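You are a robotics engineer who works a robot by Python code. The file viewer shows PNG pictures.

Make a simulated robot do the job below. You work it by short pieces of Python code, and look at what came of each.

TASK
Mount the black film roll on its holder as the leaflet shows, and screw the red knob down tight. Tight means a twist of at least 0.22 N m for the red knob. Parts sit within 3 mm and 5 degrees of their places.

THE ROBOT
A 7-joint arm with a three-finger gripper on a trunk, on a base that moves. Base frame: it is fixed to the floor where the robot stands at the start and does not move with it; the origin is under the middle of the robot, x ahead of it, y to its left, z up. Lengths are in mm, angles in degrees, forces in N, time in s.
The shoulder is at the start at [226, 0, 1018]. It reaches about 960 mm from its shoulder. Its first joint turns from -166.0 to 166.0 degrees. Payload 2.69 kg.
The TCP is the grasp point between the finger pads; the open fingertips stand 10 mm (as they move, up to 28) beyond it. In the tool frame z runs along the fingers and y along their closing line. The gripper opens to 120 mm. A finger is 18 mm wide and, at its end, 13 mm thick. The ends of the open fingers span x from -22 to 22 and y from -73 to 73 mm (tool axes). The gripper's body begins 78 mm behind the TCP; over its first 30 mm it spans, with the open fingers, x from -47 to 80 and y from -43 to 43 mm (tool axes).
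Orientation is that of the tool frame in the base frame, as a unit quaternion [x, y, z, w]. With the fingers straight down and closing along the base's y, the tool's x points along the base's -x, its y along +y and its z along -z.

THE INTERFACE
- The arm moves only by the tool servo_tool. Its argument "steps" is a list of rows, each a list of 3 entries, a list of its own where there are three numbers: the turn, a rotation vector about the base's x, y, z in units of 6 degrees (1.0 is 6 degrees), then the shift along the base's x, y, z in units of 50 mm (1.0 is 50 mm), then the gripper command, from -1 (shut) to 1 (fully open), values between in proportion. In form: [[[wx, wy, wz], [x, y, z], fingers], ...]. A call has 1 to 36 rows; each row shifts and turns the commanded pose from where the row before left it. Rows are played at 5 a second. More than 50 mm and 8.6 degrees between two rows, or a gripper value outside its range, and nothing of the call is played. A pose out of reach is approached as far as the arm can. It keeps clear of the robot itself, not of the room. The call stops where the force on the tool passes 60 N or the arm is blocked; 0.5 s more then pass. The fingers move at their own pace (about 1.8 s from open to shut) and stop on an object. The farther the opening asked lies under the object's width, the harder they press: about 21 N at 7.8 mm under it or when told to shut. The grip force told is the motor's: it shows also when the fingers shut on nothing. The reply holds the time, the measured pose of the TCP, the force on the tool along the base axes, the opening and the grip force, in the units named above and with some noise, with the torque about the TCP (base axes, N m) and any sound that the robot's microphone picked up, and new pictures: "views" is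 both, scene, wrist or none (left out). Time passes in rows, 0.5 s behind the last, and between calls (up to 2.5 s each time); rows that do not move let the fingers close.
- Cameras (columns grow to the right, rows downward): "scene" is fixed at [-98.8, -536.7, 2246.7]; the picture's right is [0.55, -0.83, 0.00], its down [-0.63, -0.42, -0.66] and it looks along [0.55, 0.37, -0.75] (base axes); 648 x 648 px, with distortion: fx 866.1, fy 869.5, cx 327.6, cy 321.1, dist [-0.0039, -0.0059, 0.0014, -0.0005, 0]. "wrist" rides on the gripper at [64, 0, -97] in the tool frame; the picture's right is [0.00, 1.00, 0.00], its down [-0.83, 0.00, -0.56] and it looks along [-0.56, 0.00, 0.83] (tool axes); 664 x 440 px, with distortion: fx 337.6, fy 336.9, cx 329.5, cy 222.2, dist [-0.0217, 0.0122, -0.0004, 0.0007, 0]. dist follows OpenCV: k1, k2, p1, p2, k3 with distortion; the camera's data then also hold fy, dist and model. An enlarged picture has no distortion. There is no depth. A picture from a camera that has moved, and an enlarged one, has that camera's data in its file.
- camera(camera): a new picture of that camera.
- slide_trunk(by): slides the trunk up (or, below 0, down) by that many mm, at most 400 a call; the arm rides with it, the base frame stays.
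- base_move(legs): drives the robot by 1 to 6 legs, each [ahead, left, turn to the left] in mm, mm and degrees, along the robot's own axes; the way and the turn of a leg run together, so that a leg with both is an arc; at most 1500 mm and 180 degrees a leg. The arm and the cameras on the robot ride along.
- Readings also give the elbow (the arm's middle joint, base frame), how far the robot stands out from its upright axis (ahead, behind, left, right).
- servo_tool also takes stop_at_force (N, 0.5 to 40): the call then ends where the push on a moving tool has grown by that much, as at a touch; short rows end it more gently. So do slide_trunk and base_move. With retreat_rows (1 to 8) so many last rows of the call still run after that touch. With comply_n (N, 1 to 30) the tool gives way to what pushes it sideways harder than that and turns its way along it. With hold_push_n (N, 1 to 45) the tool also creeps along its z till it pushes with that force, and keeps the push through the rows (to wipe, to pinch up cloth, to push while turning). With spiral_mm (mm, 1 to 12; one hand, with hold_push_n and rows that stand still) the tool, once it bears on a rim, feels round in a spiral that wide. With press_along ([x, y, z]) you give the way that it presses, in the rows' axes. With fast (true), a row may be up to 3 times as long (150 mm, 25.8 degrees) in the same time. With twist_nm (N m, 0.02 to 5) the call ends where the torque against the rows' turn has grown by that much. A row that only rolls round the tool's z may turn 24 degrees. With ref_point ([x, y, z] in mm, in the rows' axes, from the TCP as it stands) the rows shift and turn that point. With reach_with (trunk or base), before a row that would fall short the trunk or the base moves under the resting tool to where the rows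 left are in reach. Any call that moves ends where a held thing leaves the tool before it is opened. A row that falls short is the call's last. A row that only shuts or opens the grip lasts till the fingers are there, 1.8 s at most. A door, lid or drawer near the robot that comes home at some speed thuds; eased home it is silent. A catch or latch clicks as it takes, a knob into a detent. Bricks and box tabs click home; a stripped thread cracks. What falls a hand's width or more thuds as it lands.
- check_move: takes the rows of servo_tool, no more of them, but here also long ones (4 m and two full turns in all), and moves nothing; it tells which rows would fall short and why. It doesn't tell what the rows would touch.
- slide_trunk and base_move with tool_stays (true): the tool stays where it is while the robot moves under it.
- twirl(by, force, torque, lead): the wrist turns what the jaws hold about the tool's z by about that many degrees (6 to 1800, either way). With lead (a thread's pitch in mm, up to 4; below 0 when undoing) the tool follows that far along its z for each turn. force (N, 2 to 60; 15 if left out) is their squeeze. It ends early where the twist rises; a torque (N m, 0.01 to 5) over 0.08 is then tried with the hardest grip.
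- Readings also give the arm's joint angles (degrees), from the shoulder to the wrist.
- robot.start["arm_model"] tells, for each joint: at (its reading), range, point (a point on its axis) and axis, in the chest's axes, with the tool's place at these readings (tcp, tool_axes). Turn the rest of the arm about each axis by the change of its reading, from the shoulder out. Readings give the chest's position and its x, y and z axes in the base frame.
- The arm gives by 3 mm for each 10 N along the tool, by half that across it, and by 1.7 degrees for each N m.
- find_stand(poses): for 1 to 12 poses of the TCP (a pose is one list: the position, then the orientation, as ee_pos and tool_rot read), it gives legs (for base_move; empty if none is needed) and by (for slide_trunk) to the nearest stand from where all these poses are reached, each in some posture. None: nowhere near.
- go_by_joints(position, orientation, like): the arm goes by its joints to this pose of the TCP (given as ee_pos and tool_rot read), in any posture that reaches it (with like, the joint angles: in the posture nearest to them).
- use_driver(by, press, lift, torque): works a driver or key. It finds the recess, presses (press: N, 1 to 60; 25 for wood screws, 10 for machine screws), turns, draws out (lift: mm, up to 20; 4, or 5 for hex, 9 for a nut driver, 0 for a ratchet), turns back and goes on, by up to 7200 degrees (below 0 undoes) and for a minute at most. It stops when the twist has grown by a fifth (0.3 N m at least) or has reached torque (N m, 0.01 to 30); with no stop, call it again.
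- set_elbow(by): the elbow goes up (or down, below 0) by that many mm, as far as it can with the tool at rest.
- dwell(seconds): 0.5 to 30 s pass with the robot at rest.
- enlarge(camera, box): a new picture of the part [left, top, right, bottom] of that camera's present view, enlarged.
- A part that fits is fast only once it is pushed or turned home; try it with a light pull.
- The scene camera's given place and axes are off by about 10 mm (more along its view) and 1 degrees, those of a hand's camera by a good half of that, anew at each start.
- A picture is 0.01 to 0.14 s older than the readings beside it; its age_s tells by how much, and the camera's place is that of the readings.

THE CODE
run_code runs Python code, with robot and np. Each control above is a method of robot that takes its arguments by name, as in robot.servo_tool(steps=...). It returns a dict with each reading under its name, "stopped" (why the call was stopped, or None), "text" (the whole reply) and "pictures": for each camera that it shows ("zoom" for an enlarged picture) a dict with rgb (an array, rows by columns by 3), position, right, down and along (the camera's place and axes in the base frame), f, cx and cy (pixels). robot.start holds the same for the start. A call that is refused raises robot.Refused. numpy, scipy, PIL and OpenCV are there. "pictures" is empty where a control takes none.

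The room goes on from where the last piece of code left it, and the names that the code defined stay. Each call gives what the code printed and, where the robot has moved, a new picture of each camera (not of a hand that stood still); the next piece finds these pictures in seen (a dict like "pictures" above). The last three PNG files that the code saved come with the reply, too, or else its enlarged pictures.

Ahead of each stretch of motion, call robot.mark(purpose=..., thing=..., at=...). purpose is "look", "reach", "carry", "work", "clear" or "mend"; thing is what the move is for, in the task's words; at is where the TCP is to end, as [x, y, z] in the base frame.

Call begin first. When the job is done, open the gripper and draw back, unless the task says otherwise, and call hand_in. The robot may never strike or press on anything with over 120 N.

Request:
begin()

```text
The code runs in /workdir/runs/start0.
clock: 0.0
ee_pos: [474.0, -195.9, 999.7]
tool_rot: [0.0, 1.0, 0.0, -0.001]
wrist_force: [-0.7, 0.1, 0.3]
moment: [0.0, 0.01, 0.01]
finger_gap: 120.1
grip_force: 0.1
joint angles: [99.1, 94.5, -53.4, 127.2, -62.2, 115.2, -144.1]
elbow: [198.0, -357.7, 1064.9]
trunk travel left (down, up): [-595.0, 18.0]
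robot x, y, heading: [-2.9, -0.3, 0.2]
stands out: [525.0, 306.0, 306.0, 428.0]
chest position: [126.3, 0.4, 1018.1]
chest axes: [[1.0, 0.0, 0.0], [0.0, 1.0, 0.0], [0.0, 0.0, 1.0]]
at 0 s; pictures: scene, wrist
```

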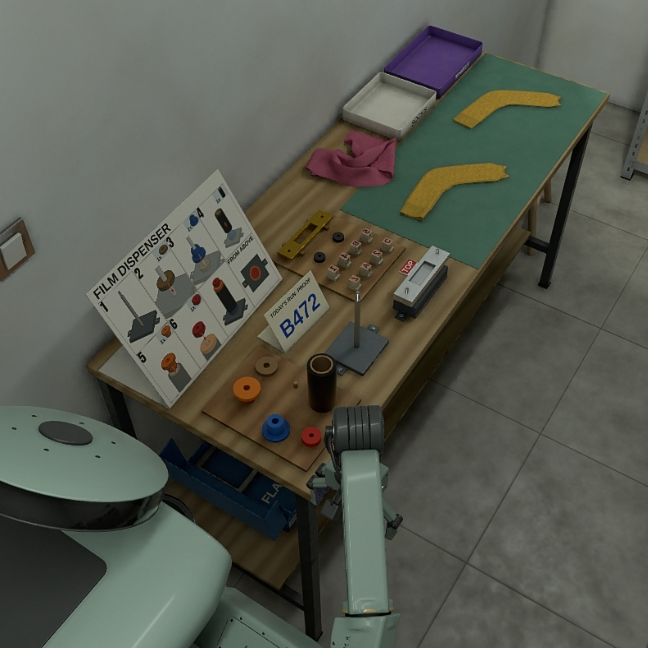

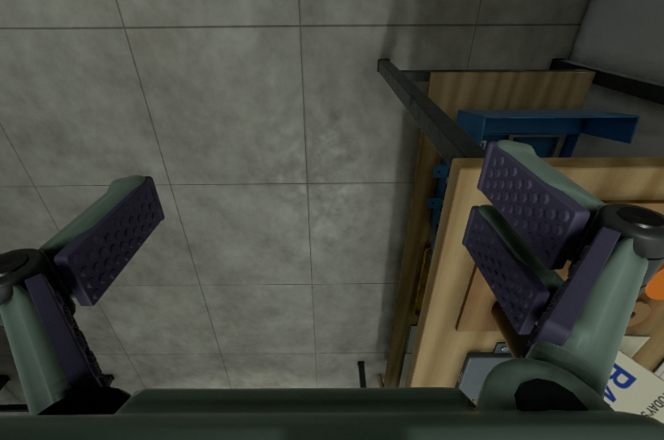

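```python
from PIL import Image
import cv2, json
print({k:v for k,v in robot.start.items() if k not in('pictures','text')})
def save(p,name,scale=1):
    im=Image.fromarray(p['rgb'])
    if scale!=1: im=im.resize((int(im.width*scale),int(im.height*scale)),Image.LANCZOS)
    im.save(name)
Z={}
for n,b in dict(leaf=[80,165,300,410],parts=[200,320,360,480],holder=[300,270,410,390]).items():
    r=robot.enlarge(camera='scene',box=b); Z[n]=r['pictures']['zoom']; save(Z[n],n+'.png'); print(Z[n]['rgb'].shape,{k:v for k,v in Z[n].items() if k!='rgb'})
```

```text
{'stopped': None, 'clock': 0.0, 'ee_pos': [474.0, -195.9, 999.7], 'tool_rot': [0.0, 1.0, 0.0, -0.001], 'wrist_force': [-0.7, 0.1, 0.3], 'moment': [0.0, 0.01, 0.01], 'finger_gap': 120.1, 'grip_force': 0.1, 'joint angles': [99.1, 94.5, -53.4, 127.2, -62.2, 115.2, -144.1], 'elbow': [198.0, -357.7, 1064.9], 'trunk travel left (down, up)': [-595.0, 18.0], 'robot x, y, heading': [-2.9, -0.3, 0.2], 'stands out': [525.0, 306.0, 306.0, 428.0], 'chest position': [126.3, 0.4, 1018.1], 'chest axes': [[1.0, 0.0, 0.0], [0.0, 1.0, 0.0], [0.0, 0.0, 1.0]], 'arm_model': {'at': [99.1, 94.51, -53.44, 127.2, -62.22, 115.16, -144.05], 'range': [[-164.0, 164.0], [-66.0, 124.0], [-147.0, 147.0], [2.0, 147.0], [-164.0, 164.0], [-115.0, 115.0], [-172.0, 172.0]], 'point': [[100.0, 0.0, 100.0], [100.0, 0.0, 0.0], [83.0, -106.3, 8.5], [71.5, -357.2, 49.3], [168.6, -325.5, 113.1], [348.0, -195.5, 217.3], [348.0, -195.5, 147.3]], 'axis': [[0.0, 0.0, -1.0], [-0.9874, 0.1582, 0.0], [-0.1577, -0.9844, 0.0786], [-0.5781, 0.1566, 0.8008], [0.733, 0.5307, 0.4254], [-0.5865, 0.81, 0.0001], [0.0001, 0.0003, -1.0]], 'slides': [False, False, False, False, False, False, False], 'tcp': [348.0, -195.5, -18.1], 'tool_axes': [[-1.0, 0.0007, -0.0001], [0.0007, 1.0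, 0.0003], [0.0001, 0.0003, -1.0]]}}
(648, 648, 3) {'position': array([ -98.8, -536.7, 2246.7]), 'right': array([ 0.5543, -0.8323,  0.    ]), 'down': array([-0.626 , -0.4169, -0.659 ]), 'along': array([ 0.5485,  0.3653, -0.7521]), 'f': 2297.9, 'cx': 689.2, 'cy': 413.2, 'age_s': 0.095}
(648, 648, 3) {'position': array([ -98.8, -536.7, 2246.7]), 'right': array([ 0.5543, -0.8323,  0.    ]), 'down': array([-0.626 , -0.4169, -0.659 ]), 'along': array([ 0.5485,  0.3653, -0.7521]), 'f': 3507.5, 'cx': 516.5, 'cy': 5.8, 'age_s': 0.095}
(648, 648, 3) {'position': array([ -98.8, -536.7, 2246.7]), 'right': array([ 0.5543, -0.8323,  0.    ]), 'down': array([-0.626 , -0.4169, -0.659 ]), 'along': array([ 0.5485,  0.3653, -0.7521]), 'f': 4695.1, 'cx': 175.4, 'cy': 276.2, 'age_s': 0.095}
at 0 s; pictures: leaf.png, parts.png, holder.png
```

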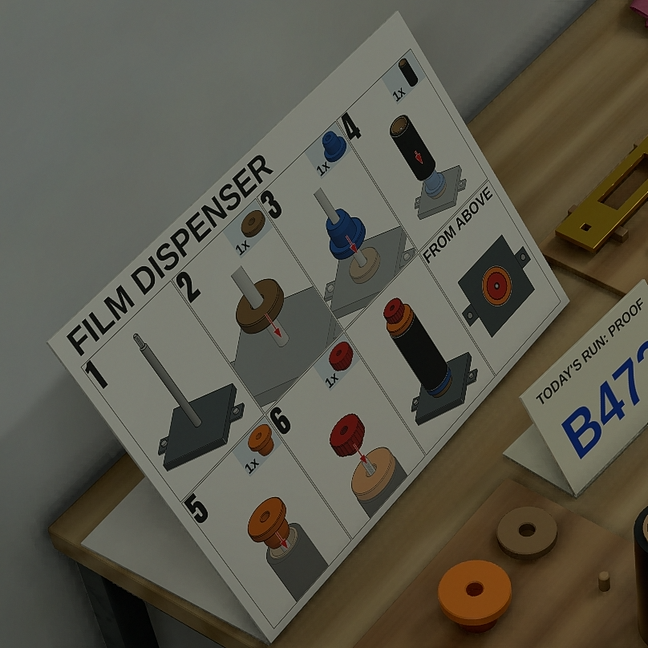

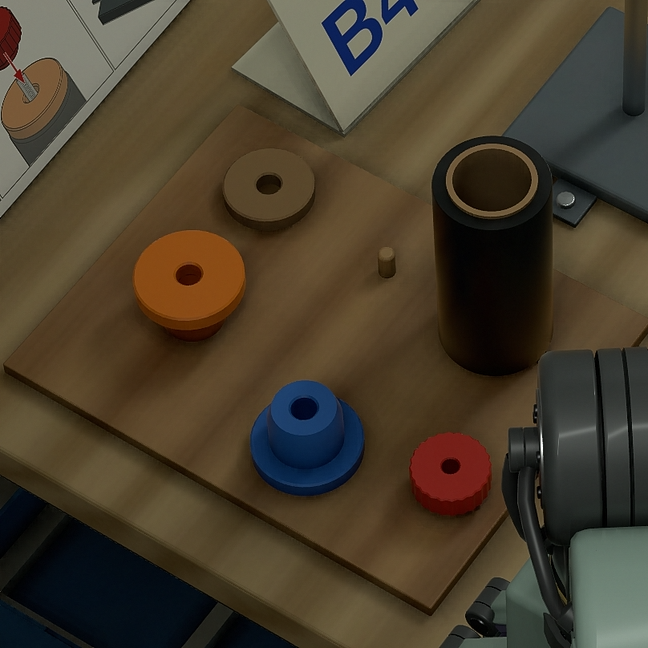

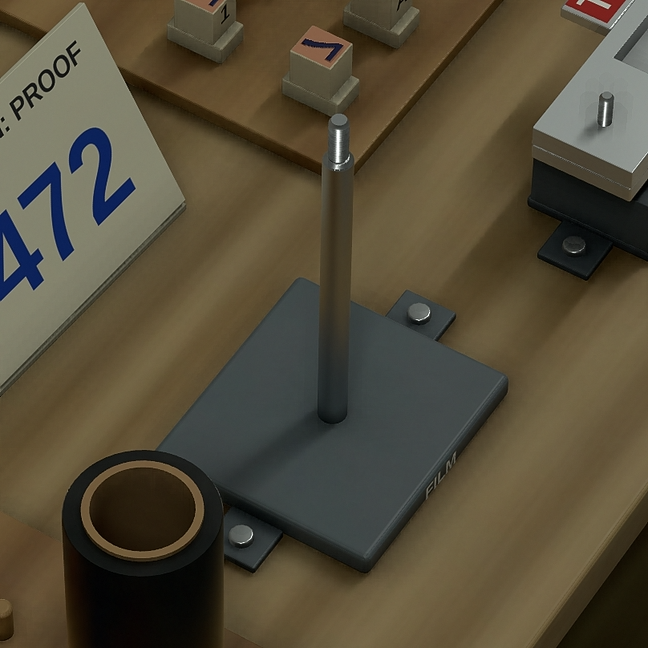

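```python
for n,b in dict(l1=[125,230,215,340],l2=[180,175,290,300],l3=[145,300,255,400]).items():
    r=robot.enlarge(camera='scene',box=b); Z[n]=r['pictures']['zoom']
    im=np.clip((Z[n]['rgb']/255.)**0.75*1.25,0,1)
    Image.fromarray((im*255).astype(np.uint8)).resize((1000,1000),Image.LANCZOS).rotate(-35,expand=False,resample=Image.BICUBIC).save(n+'.png')
```

```text
at 0 s; pictures: l1.png, l2.png, l3.png
```

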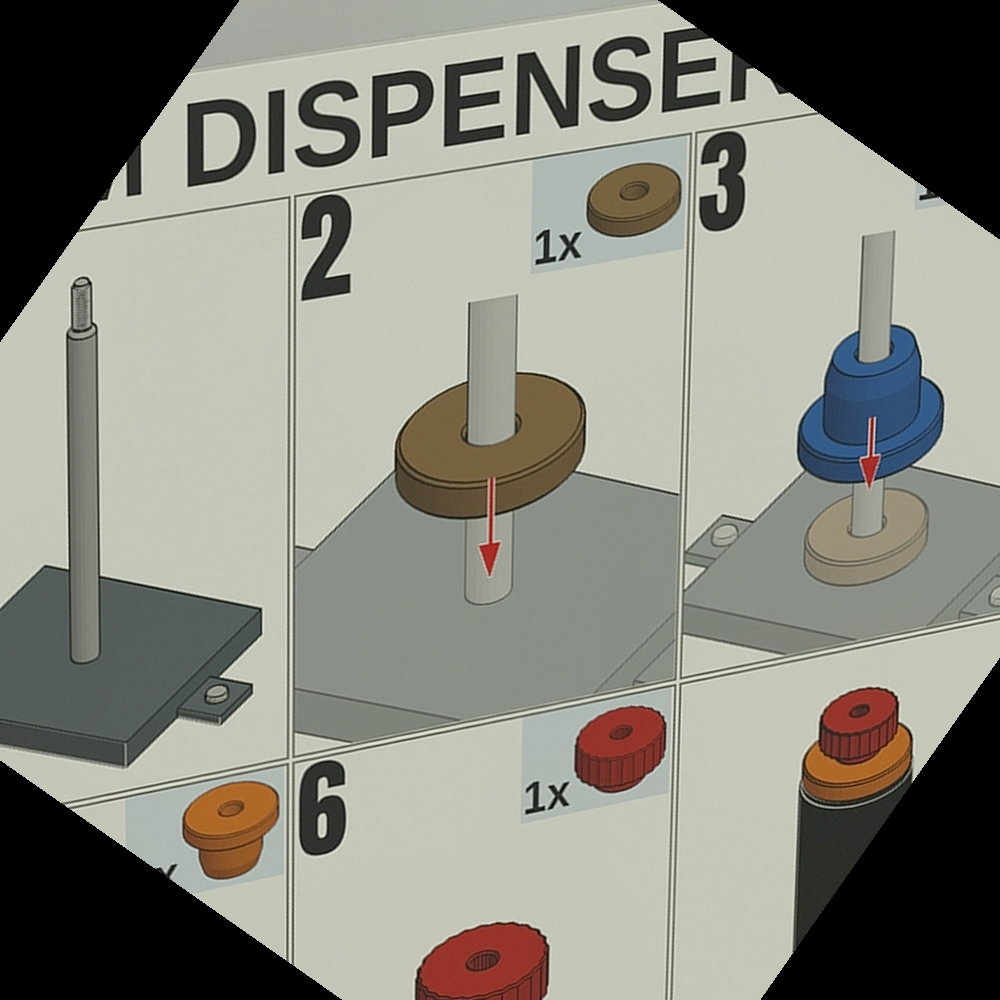

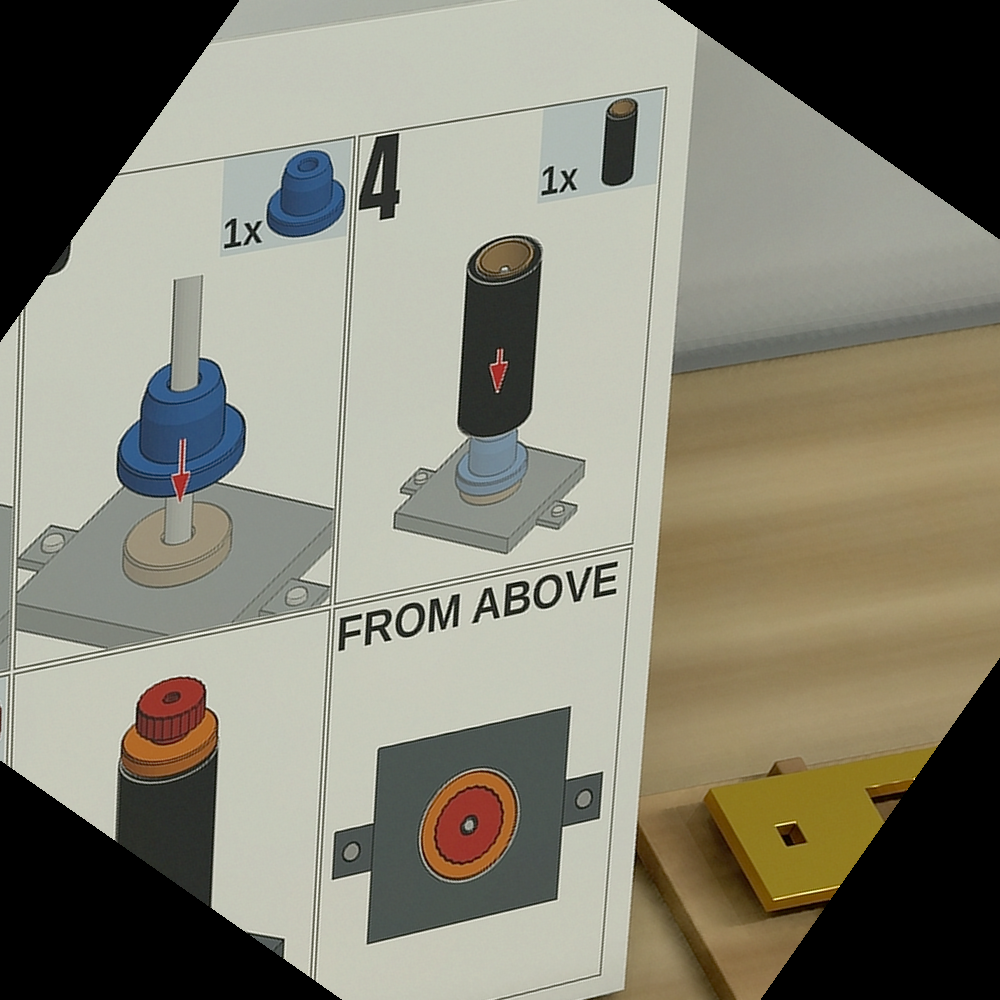

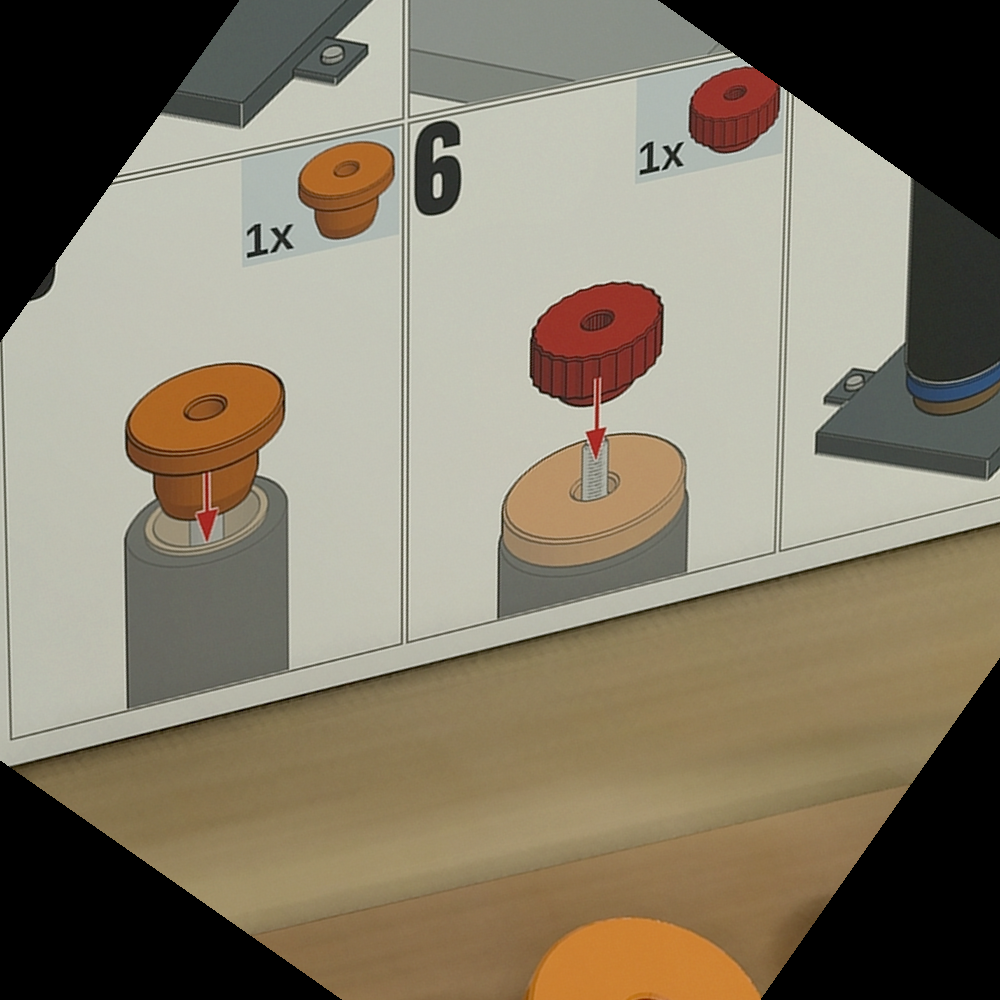

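```python
def bright(rgb,g=0.7,k=1.2): return (np.clip((rgb/255.)**g*k,0,1)*255).astype(np.uint8)
for n,b in dict(a=[225,345,305,425],b=[255,395,335,475]).items():
    r=robot.enlarge(camera='scene',box=b); Z[n]=r['pictures']['zoom']
    Image.fromarray(bright(Z[n]['rgb'])).save(n+'.png'); print({k:v for k,v in Z[n].items() if k!='rgb'})
r=robot.enlarge(camera='wrist',box=[400,140,664,420]); Z['w0']=r['pictures']['zoom']
Image.fromarray(bright(Z['w0']['rgb'])).save('w0.png');print(Z['w0']['rgb'].shape,{k:v for k,v in Z['w0'].items() if k!='rgb'})
print({k:v for k,v in robot.start['pictures']['wrist'].items() if k!='rgb'})
print({k:v for k,v in robot.start['pictures']['scene'].items() if k!='rgb'})
```

```text
{'position': array([ -98.8, -536.7, 2246.7]), 'right': array([ 0.5543, -0.8323,  0.    ]), 'down': array([-0.626 , -0.4169, -0.659 ]), 'along': array([ 0.5485,  0.3653, -0.7521]), 'f': 7018.6, 'cx': 831.2, 'cy': -191.6, 'age_s': 0.095}
{'position': array([ -98.8, -536.7, 2246.7]), 'right': array([ 0.5543, -0.8323,  0.    ]), 'down': array([-0.626 , -0.4169, -0.659 ]), 'along': array([ 0.5485,  0.3653, -0.7521]), 'f': 7018.6, 'cx': 588.2, 'cy': -595.0, 'age_s': 0.095}
(441, 664, 3) {'position': array([ 409.4, -197. , 1096.9]), 'right': array([-0.004,  1.   ,  0.001]), 'down': array([0.8318, 0.0028, 0.5551]), 'along': array([ 0.5551,  0.003 , -0.8318]), 'f': 525.8, 'cx': 135.7, 'cy': 128.9, 'age_s': 0.05}
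{'position': array([ 409.4, -197. , 1096.9]), 'right': array([-0.004,  1.   ,  0.001]), 'down': array([0.8318, 0.0028, 0.5551]), 'along': array([ 0.5551,  0.003 , -0.8318]), 'f': 337.6, 'cx': 329.5, 'cy': 222.2, 'fy': 336.9, 'dist': array([-0.0217,  0.0122, -0.0004,  0.0007,  0.    ]), 'model': 'radial', 'age_s': 0.05}
{'position': array([ -98.8, -536.7, 2246.7]), 'right': array([ 0.5543, -0.8323,  0.    ]), 'down': array([-0.626 , -0.4169, -0.659 ]), 'along': array([ 0.5485,  0.3653, -0.7521]), 'f': 866.1, 'cx': 327.6, 'cy': 321.1, 'fy': 869.5, 'dist': array([-0.0039, -0.0059,  0.0014, -0.0005,  0.    ]), 'model': 'radial', 'age_s': 0.095}
at 0 s; pictures: a.png, b.png, w0.png
```

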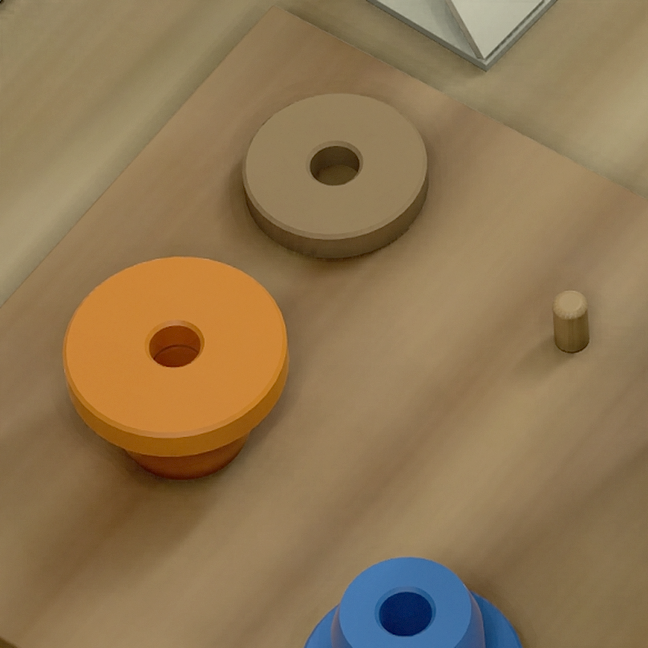

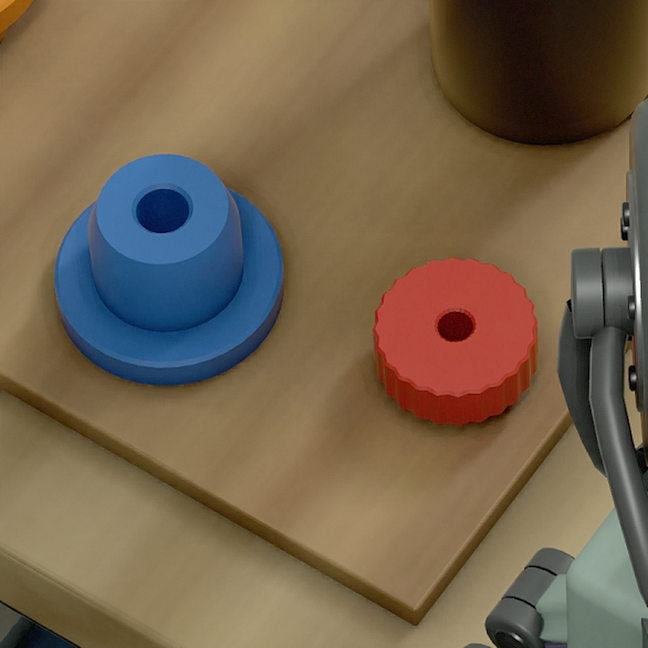

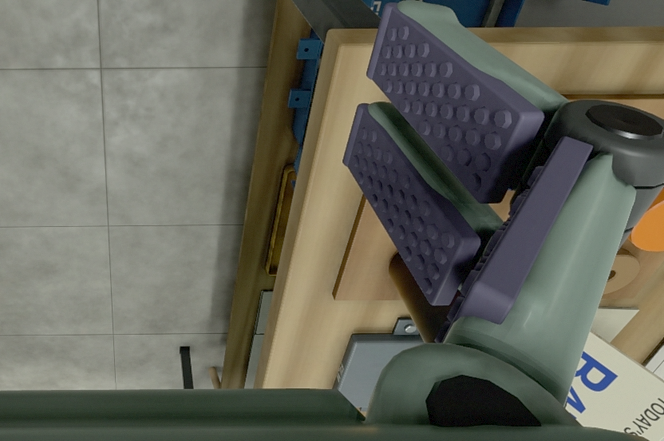

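```python
from scipy.spatial.transform import Rotation as Rot
from scipy.optimize import least_squares
def ray(p,u,v):
    fx=p['f'];fy=p.get('fy',fx)
    if 'dist' in p and p['dist'] is not None:
        K=np.array([[fx,0,p['cx']],[0,fy,p['cy']],[0,0,1]])
        x,y=cv2.undistortPoints(np.array([[[u,v]]],float),K,np.array(p['dist'],float))[0,0]
    else: x,y=(u-p['cx'])/fx,(v-p['cy'])/fy
    d=x*np.array(p['right'])+y*np.array(p['down'])+np.array(p['along'])
    return np.array(p['position'],float),d/np.linalg.norm(d)
def proj(p,P):
    P=np.atleast_2d(P)-np.array(p['position']);R=np.array([p['right'],p['down'],p['along']])
    c=P@R.T; x=c[:,0]/c[:,2]; y=c[:,1]/c[:,2]
    if 'dist' in p and p['dist'] is not None:
        k1,k2,p1,p2,k3=p['dist'];r2=x*x+y*y;f=1+k1*r2+k2*r2*r2
        x,y=x*f+2*p1*x*y+p2*(r2+2*x*x),y*f+p1*(r2+2*y*y)+2*p2*x*y
    return np.c_[p['f']*x+p['cx'],p.get('fy',p['f'])*y+p['cy']]
def onz(p,u,v,z):
    o,d=ray(p,u,v);return o+d*(z-o[2])/d[2]
def tri(*obs):
    A=np.zeros((3,3));b=np.zeros(3);rs=[ray(*o) for o in obs]
    for o,d in rs:
        M=np.eye(3)-np.outer(d,d);A+=M;b+=M@o
    P=np.linalg.solve(A,b)
    return P,[round(float(np.linalg.norm(np.cross(P-o,d))),1) for o,d in rs]
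np.set_printoptions(precision=1,suppress=True)
S0=robot.start['pictures']['scene']
print('bolt',tri((Z['w0'],409,328),(Z['holder'],240,534)))
print('washer',tri((Z['w0'],609,274),(Z['a'],335,163)))
print('sign corner',tri((Z['w0'],639,310),(Z['parts'],232,68)))
r=robot.enlarge(camera='scene',box=[270,380,390,520]); Z['c']=r['pictures']['zoom'];Image.fromarray(bright(Z['c']['rgb'])).save('c.png')
r=robot.enlarge(camera='wrist',box=[440,270,560,400]); Z['w1']=r['pictures']['zoom'];Image.fromarray(bright(Z['w1']['rgb'])).save('w1.png')
r=robot.enlarge(camera='wrist',box=[584,250,664,400]); Z['w2']=r['pictures']['zoom'];Image.fromarray(bright(Z['w2']['rgb'])).save('w2.png')
```

```text
bolt (array([888.3,  90.7, 754.6]), [1.1, 1.1])
washer (array([781.6, 218.7, 783.4]), [10.2, 10.2])
sign corner (array([843.7, 288.4, 772.4]), [8.7, 8.7])
at 0 s; pictures: c.png, w1.png, w2.png
```

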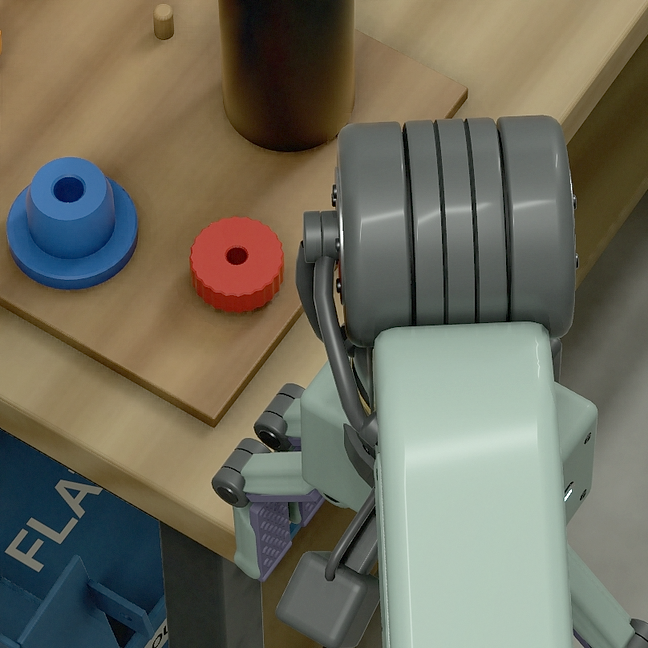

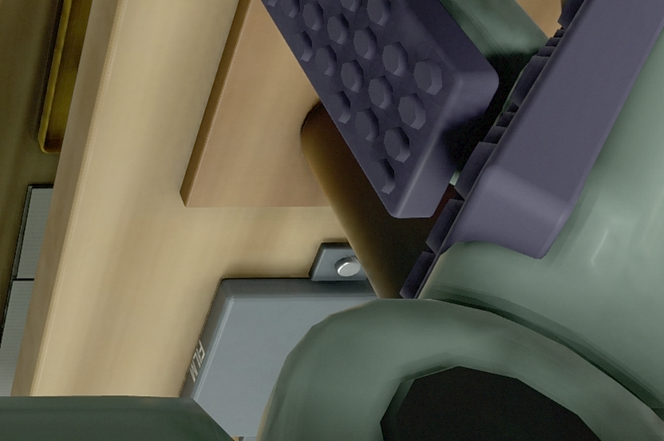

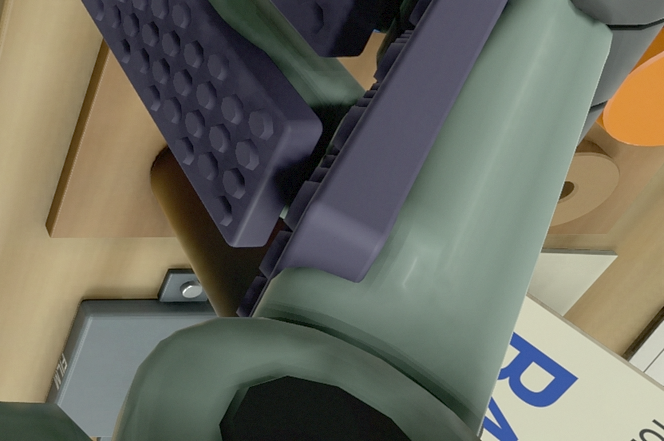

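```python
print('bolt',tri((Z['w1'],349,267),(Z['holder'],240,534)))
print('board corner',tri((Z['w1'],186,206),(Z['c'],467,89)))
print('washer',tri((Z['w2'],564,189),(Z['a'],335,163)))
print('sign corner',tri((Z['w2'],618,255),(Z['parts'],232,68)))
print('plate corner',tri((Z['w1'],230,286),(Z['holder'],367,560)))
for zt in (750,760):
    zb=zt+8
    print('zt',zt)
    print('board',[onz(Z['parts'],*uv,zb) for uv in [(5,367),(432,606),(245,107)]],onz(Z['c'],467,89,zb))
    print('post base',onz(Z['holder'],333,413,zt+12))
    print('washer',onz(Z['a'],335,163,zb+10),'w',np.linalg.norm(onz(Z['a'],243,165,zb+10)-onz(Z['a'],428,165,zb+10)))
    print('orange',onz(Z['a'],176,344,zb+35),'w',np.linalg.norm(onz(Z['a'],64,344,zb+35)-onz(Z['a'],289,344,zb+35)))
    print('blue',onz(Z['b'],163,208,zb+35),'w',np.linalg.norm(onz(Z['b'],55,280,zb+10)-onz(Z['b'],284,280,zb+10)))
    print('red',onz(Z['b'],455,325,zb+20),'w',np.linalg.norm(onz(Z['b'],374,325,zb+20)-onz(Z['b'],537,325,zb+20)))
    print('roll',onz(Z['parts'],495,328,zb),'w',np.linalg.norm(onz(Z['parts'],439,328,zb)-onz(Z['parts'],552,328,zb)))
    B=onz(Z['holder'],333,413,zt+12)
    for nm,uv in dict(top=(338,121),sh=(338,162)).items():
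        o,d=ray(Z['holder'],*uv); t=((B[:2]-o[:2])@d[:2])/(d[:2]@d[:2]);print(nm,o+t*d)
    B=onz(Z['parts'],495,328,zb);o,d=ray(Z['parts'],492,181); t=((B[:2]-o[:2])@d[:2])/(d[:2]@d[:2]);print('rolltop',o+t*d)
```

```text
bolt (array([886.9,  90.8, 756. ]), [1.9, 1.9])
board corner (array([849.2,   8.5, 749.2]), [1.1, 1.1])
washer (array([780.5, 218. , 784.7]), [10.4, 10.4])
sign corner (array([843.6, 288.6, 772.2]), [8.9, 8.9])
plate corner (array([908.2,  41.4, 751.3]), [0.0, 0.0])
zt 750
board [array([633.2, 268.9, 758. ]), array([638. ,   3.8, 758. ]), array([842.4, 269.7, 758. ])] [843.4   6.3 758. ]
post base [957.7  89.3 762. ]
washer [800.6 222.2 768. ] w 49.61390946056864
orange [714.6 208.2 793. ] w 58.07852338049548
blue [680.  109.8 793. ] w 57.830804383127784
red [699.8  35.1 778. ] w 40.67901116016697
roll [794.4  71.7 758. ] w 59.01817827307625
top [956.4  91.5 936.9]
sh [956.8  91.  913.8]
rolltop [793.9  72.5 881.6]
zt 760
board [array([628.3, 263.5, 768. ]), array([633. ,   0.2, 768. ]), array([836.1, 264.3, 768. ])] [837.1   2.7 768. ]
post base [950.6  85.1 772. ]
washer [794.5 217.1 778. ] w 49.27838562570997
orange [709.  203.1 803. ] w 57.6790013100511
blue [674.6 105.4 803. ] w 57.43971217792651
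red [694.4  31.2 788. ] w 40.402038251062386
roll [788.4  67.6 768. ] w 58.621737228721614
top [949.3  87.2 945.7]
sh [949.6  86.7 922.8]
rolltop [787.9  68.4 890.7]
at 0 s; pictures: none, as the robot has not moved
```

```python
st=robot.start
def TR(r): return np.array(r['ee_pos'],float),Rot.from_quat(r['tool_rot']).as_matrix()
p0,R0=TR(st)
def tool_on_y(p,u,v,y,r=st):
    p0,R0=TR(r);o,d=ray(p,u,v);o=R0.T@(o-p0);d=R0.T@d;return o+d*(y-o[1])/d[1]
for uv in [(388,4),(367,76),(536,113),(483,201),(358,105),(344,162),(474,238),(430,304)]: print(uv,tool_on_y(Z['w0'],*uv,60))
W0=st['pictures']['wrist']
for uv in [(152,177),(165,217),(66,264),(92,304)]: print(uv,tool_on_y(W0,*uv,-60))
zt=750
for uv in [(282,352),(330,307),(257,337),(170,406),(283,277),(88,367),(305,495),(608,95)]: print(uv,onz(S0,*uv,zt))
# sign's ridge
A=onz(S0,282,352,zt);o,d=ray(S0,264,318);print('ridge',o+d*(A[0]-o[0])/d[0])
A=onz(S0,170,406,zt);o,d=ray(S0,86,293);print('leaf top',o+d*(A[0]-o[0])/d[0])
dn=[0,1,0,0]
poses=[[800,222,785]+dn,[680,110,800]+dn,[794,72,860]+dn,[957,89,1070]+dn,[957,89,860]+dn,[700,35,790]+dn,[715,208,810]+dn]
print(robot.find_stand(poses=poses))
r=robot.enlarge(camera='scene',box=[295,440,415,560]); Z['g']=r['pictures']['zoom'];Image.fromarray(bright(Z['g']['rgb'])).save('g.png')
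r=robot.enlarge(camera='scene',box=[60,330,400,648]); Z['h']=r['pictures']['zoom'];Image.fromarray(bright(Z['h']['rgb'])).save('h.png')
r=robot.enlarge(camera='wrist',box=[0,150,250,440]); Z['w3']=r['pictures']['zoom'];Image.fromarray(bright(Z['w3']['rgb'])).save('w3.png')
```

```text
(388, 4) [19.5 60.  24.9]
(367, 76) [-0.3 60.  25.3]
(536, 113) [ 22.5  60.  -29.4]
(483, 201) [  3.3  60.  -27.7]
(358, 105) [-9.5 60.  25.7]
(344, 162) [-28.2  60.   24.6]
(474, 238) [ -3.8  60.  -29.6]
(430, 304) [-25.3  60.  -27.2]
(152, 177) [ 14.8 -60.    4.3]
(165, 217) [ -1.2 -60.    4.5]
(66, 264) [ 15. -60. -40.]
(92, 304) [  1.2 -60.  -39.2]
(282, 352) [860.5 224.3 750. ]
(330, 307) [1032.1  209.7  750. ]
(257, 337) [864.6 296.7 750. ]
(170, 406) [610. 336. 750.]
(283, 277) [1050.2  357.4  750. ]
(88, 367) [590.2 554.3 750. ]
(305, 495) [593.7 -22.4 750. ]
(608, 95) [2201.   -10.6  750. ]
ridge [860.5 268.2 836.5]
leaf top [610.  508.9 996.2]
{'stopped': None, 'text': 'legs: [[225.0, -75.0, 0.0]]\nby: 0.0', 'legs': [[225.0, -75.0, 0.0]], 'by': 0.0, 'pictures': {}}
at 0 s; pictures: scene, wrist, g.png, h.png, w3.png
```

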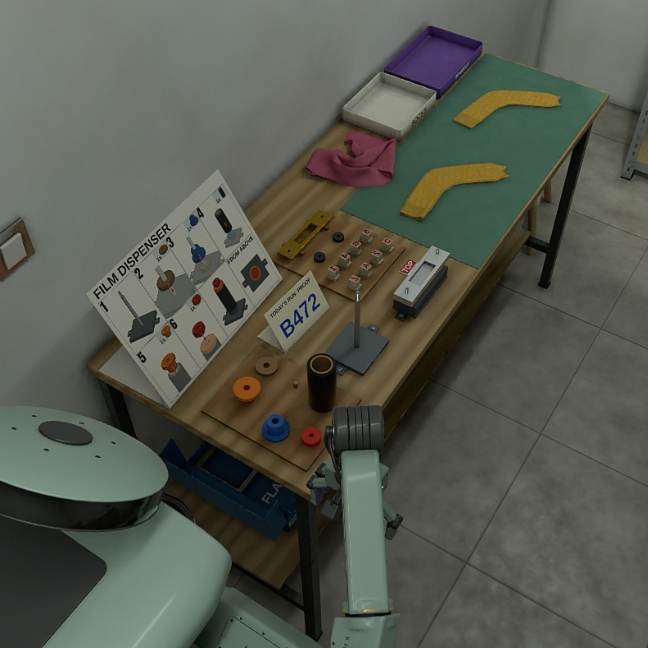

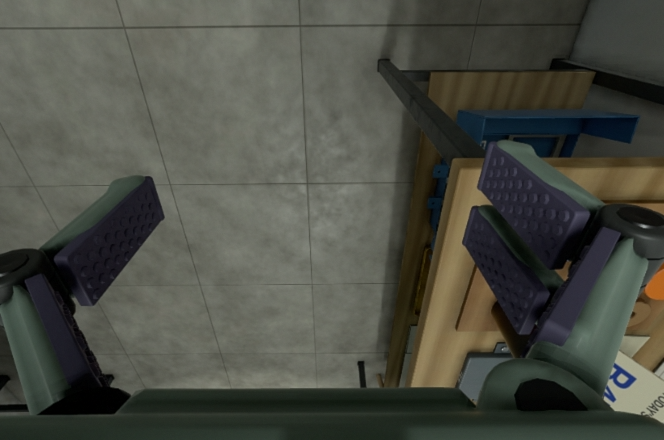

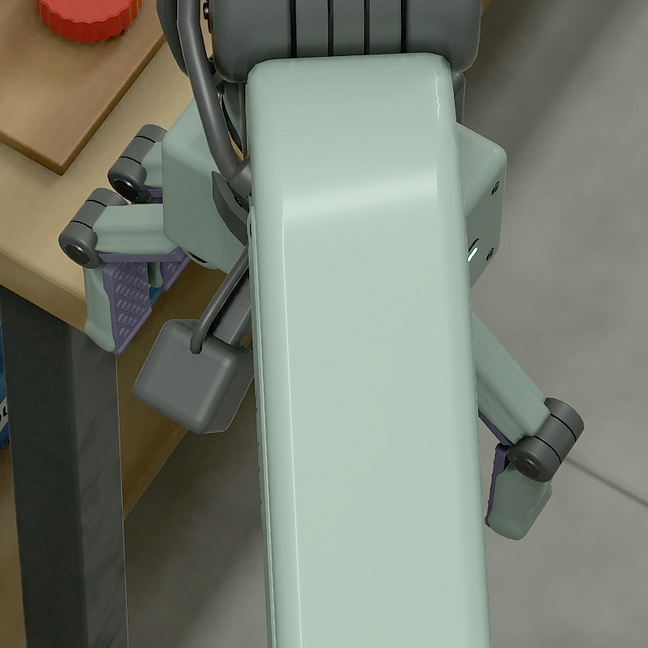

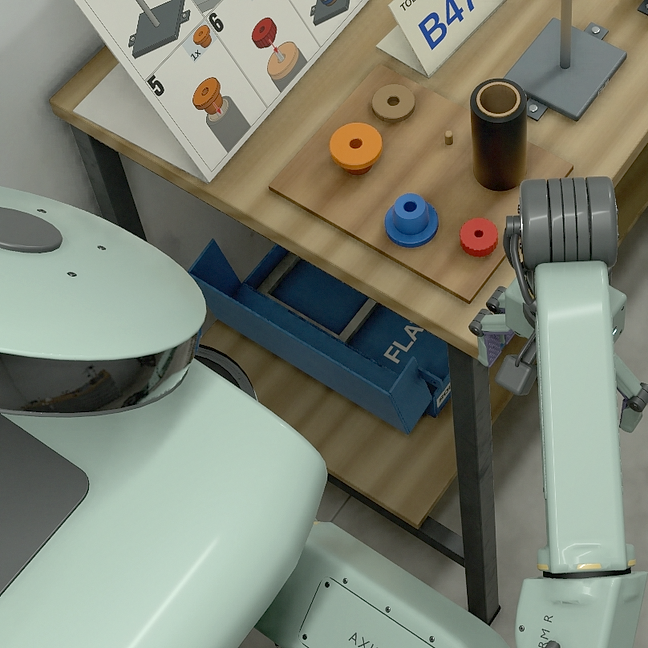

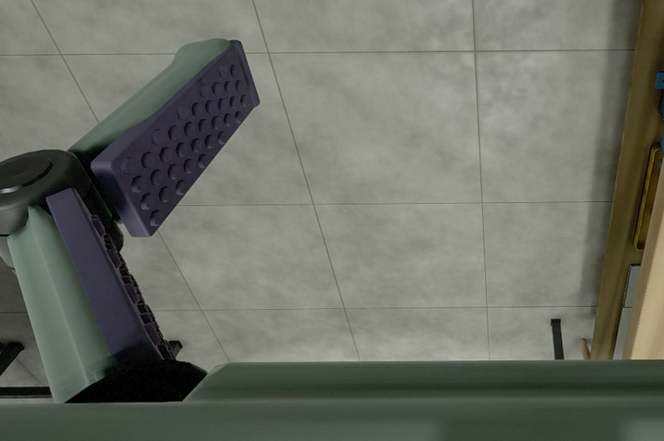

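```python
for uv in [(300,27),(308,183),(315,284),(127,28),(171,183),(200,284),(383,63),(477,24)]: print('w',uv,onz(W0,*uv,0))
for uv in [(468,562),(541,432),(603,330),(315,638),(429,379)]: print('s',uv,onz(S0,*uv,0))
r=robot.enlarge(camera='scene',box=[420,400,648,628]); Z['f']=r['pictures']['zoom'];Image.fromarray(bright(Z['f']['rgb'])).save('f.png')
r=robot.enlarge(camera='wrist',box=[150,10,500,300]); Z['w4']=r['pictures']['zoom'];Image.fromarray(bright(Z['w4']['rgb'])).save('w4.png')
r=robot.enlarge(camera='wrist',box=[430,130,620,340]); Z['w5']=r['pictures']['zoom'];Image.fromarray(bright(Z['w5']['rgb'])).resize((1328,882),Image.LANCZOS).save('w5.png')
```

```text
w (300, 27) [ 476.7 -279.4    0. ]
w (308, 183) [ 970.5 -271.7    0. ]
w (315, 284) [1473.4 -256.4    0. ]
w (127, 28) [ 479.3 -771.2    0. ]
w (171, 183) [ 971.6 -770.9    0. ]
w (200, 284) [1476.3 -770.8    0. ]
w (383, 63) [569.6 -36.1   0. ]
w (477, 24) [466.8 220.   -0. ]
s (468, 562) [1019.2 -260.4    0. ]
s (541, 432) [1527.8 -249.2    0. ]
s (603, 330) [2029.  -251.9    0. ]
s (315, 638) [609.  -25.9   0. ]
s (429, 379) [1515.  141.    0.]
at 0 s; pictures: f.png, w4.png, w5.png
```

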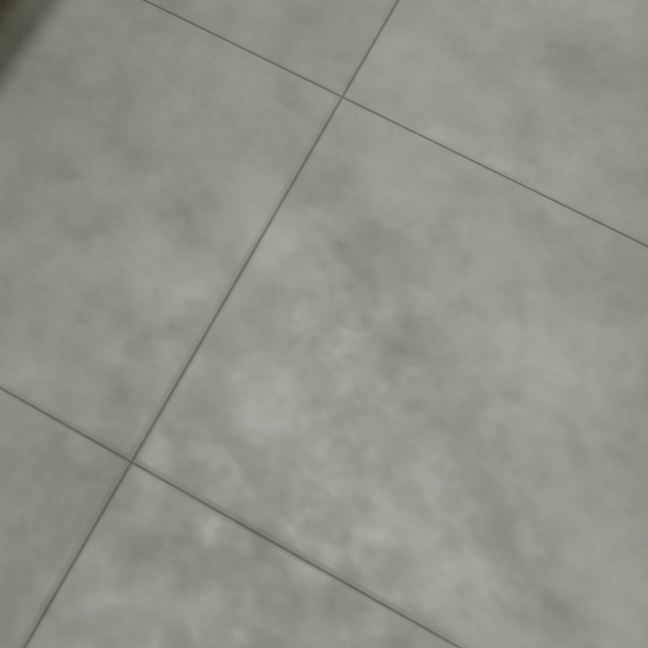

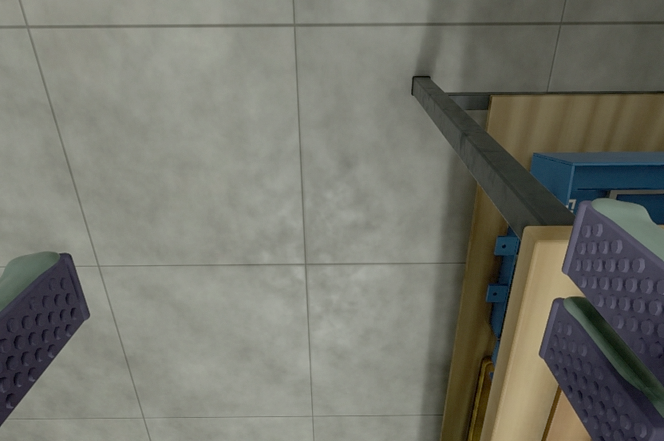

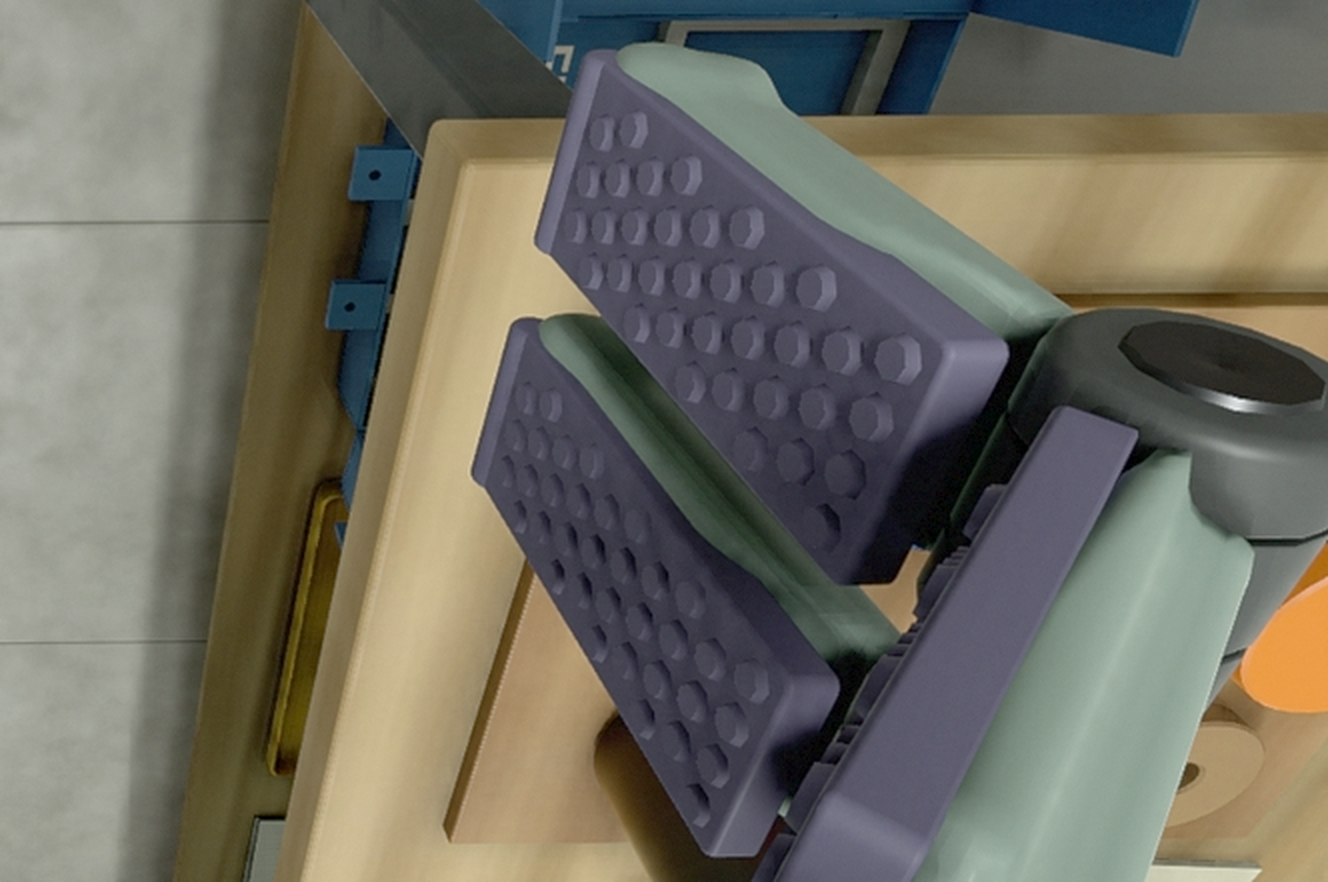

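```python
def corr(p,d):
    q=dict(p);R=np.array([p['right'],p['down'],p['along']],float).T
    U,_,Vt=np.linalg.svd(R);R=U@Vt
    q['position']=np.array(p['position'],float)+R@d[:3]
    R=R@Rot.from_rotvec(np.radians(d[3:6])).as_matrix()
    q['right'],q['down'],q['along']=R.T
    return q
def fnat(p): return 866.1 if np.array(p['position'])[2]>2000 else 337.6
def isS(p): return np.array(p['position'])[2]>2000
w5=lambda u,v:(Z['w5'],(u-.5)/2,(v-.5)/2)
OBS={ # name: list of (pic,u,v)
 'bolt':[(Z['w1'],349,267),(Z['holder'],240,534)],
 'bcorner':[(Z['w1'],186,206),(Z['c'],467,89)],
 'washer':[w5(1186,774),(Z['a'],335,163)],
 'sign':[(Z['w2'],618,255),(Z['parts'],232,68)],
 't1':[(Z['w4'],305,264),(Z['f'],132,462)],
 't2':[(Z['w4'],313,416),(Z['f'],343,97)],
}
PRI={'t1':(2,0,1),'t2':(2,0,1)}
FIX=[] # (pic,u,v,point,sigma mm)
def tp(x,r=st):
    p,R=TR(r);return p+R@np.array(x,float)
for (u,v),x in [((587,52),(22,60,10)),((534,245),(4,60,10)),((513,320),(-4,60,10)),((472,475),(-22,60,10))]:
    FIX.append((*w5(u,v),tp(x),1.5))
FIX+= [(Z['w3'],241,41,tp((9,-60,10)),1.5),(Z['w3'],260,103,tp((-9,-60,10)),1.5)]
FIX+= [(Z['g'],118,353,tp((22,60,10)),2.5)]
def BA(OBS,FIX,PRI,extra=None,verbose=True):
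    names=list(OBS);P0=[tri(*OBS[n])[0] for n in names]
    def res(x):
        ds,dw=x[:6],x[6:12];P=x[12:].reshape(-1,3);out=[ds[:3]/np.array([10,10,20]),ds[3:]/1.0,dw[:3]/np.array([5,5,8]),dw[3:]/0.6]
        for n,X in zip(names,P):
            for p,u,v in OBS[n]:
                q=corr(p,ds if isS(p) else dw);sg=max(1.0,0.4*p['f']/fnat(p))
                out.append((proj(q,X)[0]-[u,v])/sg)
            if n in PRI: a,val,s=PRI[n];out.append([(X[a]-val)/s])
        for p,u,v,X,s in FIX:
            q=corr(p,ds if isS(p) else dw);dist=(X-q['position'])@q['along']
            out.append((proj(q,X)[0]-[u,v])*dist/p['f']/s)
        if extra: out.append(extra(dict(zip(names,P)),ds,dw))
        return np.concatenate(out)
    s=least_squares(res,np.r_[np.zeros(12),np.ravel(P0)])
    P=dict(zip(names,s.x[12:].reshape(-1,3)))
    C=np.sqrt(np.diag(np.linalg.inv(s.jac.T@s.jac)))
    if verbose:
        with np.printoptions(precision=2):
            print('cost',2*s.cost,'ds',s.x[:6],'dw',s.x[6:12],'sd',C[6:12])
        for i,n in enumerate(names): print(n,P[n],C[12+3*i:15+3*i])
    return s.x[:6],s.x[6:12],P,s
ds,dw,P,s=BA(OBS,FIX,PRI);print(s.fun)
```

```text
cost 6.953188125288306 ds [-3.79  3.81 -8.36 -0.63 -0.24  0.21] dw [ 4.75  3.91 -2.69  0.17  0.3   0.15] sd [1.12 1.01 1.32 0.36 0.35 0.38]
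bolt [821.9  60.1 807. ] [6.9 4.3 4.9]
bcorner [778.7 -19.1 810. ] [6.4 3.4 4.7]
washer [737.  188.5 819.6] [6.2 5.9 5.3]
sign [799.3 257.6 804.7] [7.2 6.9 5.8]
t1 [ 972.7 -264.5    0. ] [8.1 6.5 1. ]
t2 [1473.5 -258.2    0. ] [12.   8.4  1. ]
[-0.4  0.4 -0.4 -0.6 -0.2  0.2  1.   0.8 -0.3  0.3  0.5  0.2  0.3 -0.1
  0.5  0.  -0.1  0.  -0.2 -0.  -0.5  0.7 -1.1  0.5  0.3 -0.4  0.8 -0.4
  0.1  0.2  0.   0.1  0.  -0.3 -0.3 -0.  -0.2  0.   0.1  0.1  0.1  0.1
  0.1  0.2 -0.1  0.1 -0.1 -0.2  0.1 -0.1 -0.  -0.2]
at 0 s; pictures: none, as the robot has not moved
```

```python
def C(p): return corr(p,ds if isS(p) else dw)
def est(zt):
    zb=zt+8
    print('board',[onz(C(Z['parts']),*uv,zb) for uv in [(5,367),(432,606),(245,107)]])
    print('post base',onz(C(Z['holder']),333,413,zt+12))
    a,b,pp=C(Z['a']),C(Z['b']),C(Z['parts'])
    print('washer',onz(a,335,163,zb+10),'w',np.linalg.norm(onz(a,243,165,zb+10)-onz(a,428,165,zb+10)),'hole',np.linalg.norm(onz(a,309,163,zb+10)-onz(a,361,163,zb+10)))
    print('orange',onz(a,176,344,zb+35),'w',np.linalg.norm(onz(a,64,344,zb+35)-onz(a,289,344,zb+35)))
    print('blue',onz(b,163,208,zb+35),'w',np.linalg.norm(onz(b,55,280,zb+10)-onz(b,284,280,zb+10)))
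    print('red',onz(b,455,325,zb+20),'w',np.linalg.norm(onz(b,374,325,zb+20)-onz(b,537,325,zb+20)))
    print('roll',onz(pp,495,328,zb),'w',np.linalg.norm(onz(pp,439,328,zb)-onz(pp,552,328,zb)))
    print('peg',onz(a,572,340,zb))
    h=C(Z['holder']);B=onz(h,333,413,zt+12);print('post dia',np.linalg.norm(onz(h,318,413,zt+12)-onz(h,348,413,zt+12)))
    for nm,uv in dict(top=(338,121),sh=(338,162)).items():
        o,d=ray(h,*uv); t=((B[:2]-o[:2])@d[:2])/(d[:2]@d[:2]);print(nm,o+t*d)
    B=onz(pp,495,328,zb);o,d=ray(pp,492,181); t=((B[:2]-o[:2])@d[:2])/(d[:2]@d[:2]);print('rolltop',o+t*d)
    S=C(S0)
    for uv in [(282,352),(330,307),(257,337),(170,406),(283,277),(88,367),(608,95)]: print(uv,onz(S,*uv,zt))
    A=onz(S,282,352,zt);o,d=ray(S,264,318);print('ridge',o+d*(A[0]-o[0])/d[0])
    A=onz(S,170,406,zt);o,d=ray(S,86,293);print('leaf top',o+d*(A[0]-o[0])/d[0])
    print('table corner',onz(C(Z['w5']),232,80,zt))
est(802)
print('leg foot',onz(C(Z['w4']),413,77,0),onz(C(S0),315,638,0))
print('toolbox lid',tri((C(Z['w4']),533,153),(C(Z['h']),411,432)), tri((C(W0),634,141),(C(Z['h']),213,239)),tri((C(W0),639,116),(C(Z['h']),190,272)))
AM=st['arm_model']
def fk(q):
    R=np.eye(3);t=np.zeros(3);pts=[]
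    for i in range(7):
        a=np.array(AM['axis'][i]);a=a/np.linalg.norm(a);p=np.array(AM['point'][i])
        pts.append(R@p+t)
        Ri=Rot.from_rotvec(a*np.radians(q[i]-AM['at'][i])).as_matrix()
        t=R@(p-Ri@p)+t;R=R@Ri
    return R@np.array(AM['tcp'])+t,R@np.array(AM['tool_axes']).T,pts
print(fk(AM['at'])[:2]); print(fk([0]*7))
```

```text
board [array([578.1, 233.9, 810. ]), array([582.7, -20.8, 810. ]), array([777.6, 233.3, 810. ])]
post base [887.4  59.7 814. ]
washer [737.6 187.8 820. ] w 47.631163233481175 hole 13.39136876696133
orange [655.5 174.5 845. ] w 55.76620516044051
blue [622.5  80.3 845. ] w 55.57696973209965
red [641.6   8.7 830. ] w 39.06732809552757
roll [732.   43.7 810. ] w 56.660439217213
peg [730.9 109.  810. ]
post dia 11.787428754678025
top [886.6  61.  983.8]
sh [886.8  60.6 961.4]
rolltop [731.9  43.8 930.3]
(282, 352) [795.  189.8 802. ]
(330, 307) [958.1 174.8 802. ]
(257, 337) [798.8 259.2 802. ]
(170, 406) [555.8 298.6 802. ]
(283, 277) [975.1 316.1 802. ]
(88, 367) [536.8 508.5 802. ]
(608, 95) [2057.9  -41.   802. ]
ridge [795.  231.1 886.5]
leaf top [ 555.8  460.8 1043.8]
table corner [546.6 -63.2 802. ]
leg foot [560.2 -38.3   0. ] [570.6 -32.1   0. ]
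toolbox lid (array([627.9, 117.9, 293.1]), [0.6, 0.6]) (array([651.9, 444. , 434.7]), [0.8, 0.8]) (array([606.4, 448.1, 412.6]), [0.4, 0.4])
(array([ 348. , -195.5,  -18.1]), array([[-1.,  0.,  0.],
       [ 0.,  1.,  0.],
       [-0.,  0., -1.]]))
(array([  99.9,   -0.1, -955.4]), array([[-1., -0., -0.],
       [-0.,  1., -0.],
       [ 0., -0., -1.]]), [array([100.,   0., 100.]), array([100.,   0.,   0.]), array([ 100.,    0., -108.]), array([ 135.3,   -0. , -360. ]), array([ 100. ,    0.1, -475.1]), array([  99.9,   -0. , -720. ]), array([ 100.,   -0., -790.])])
at 0 s; pictures: none, as the robot has not moved
```

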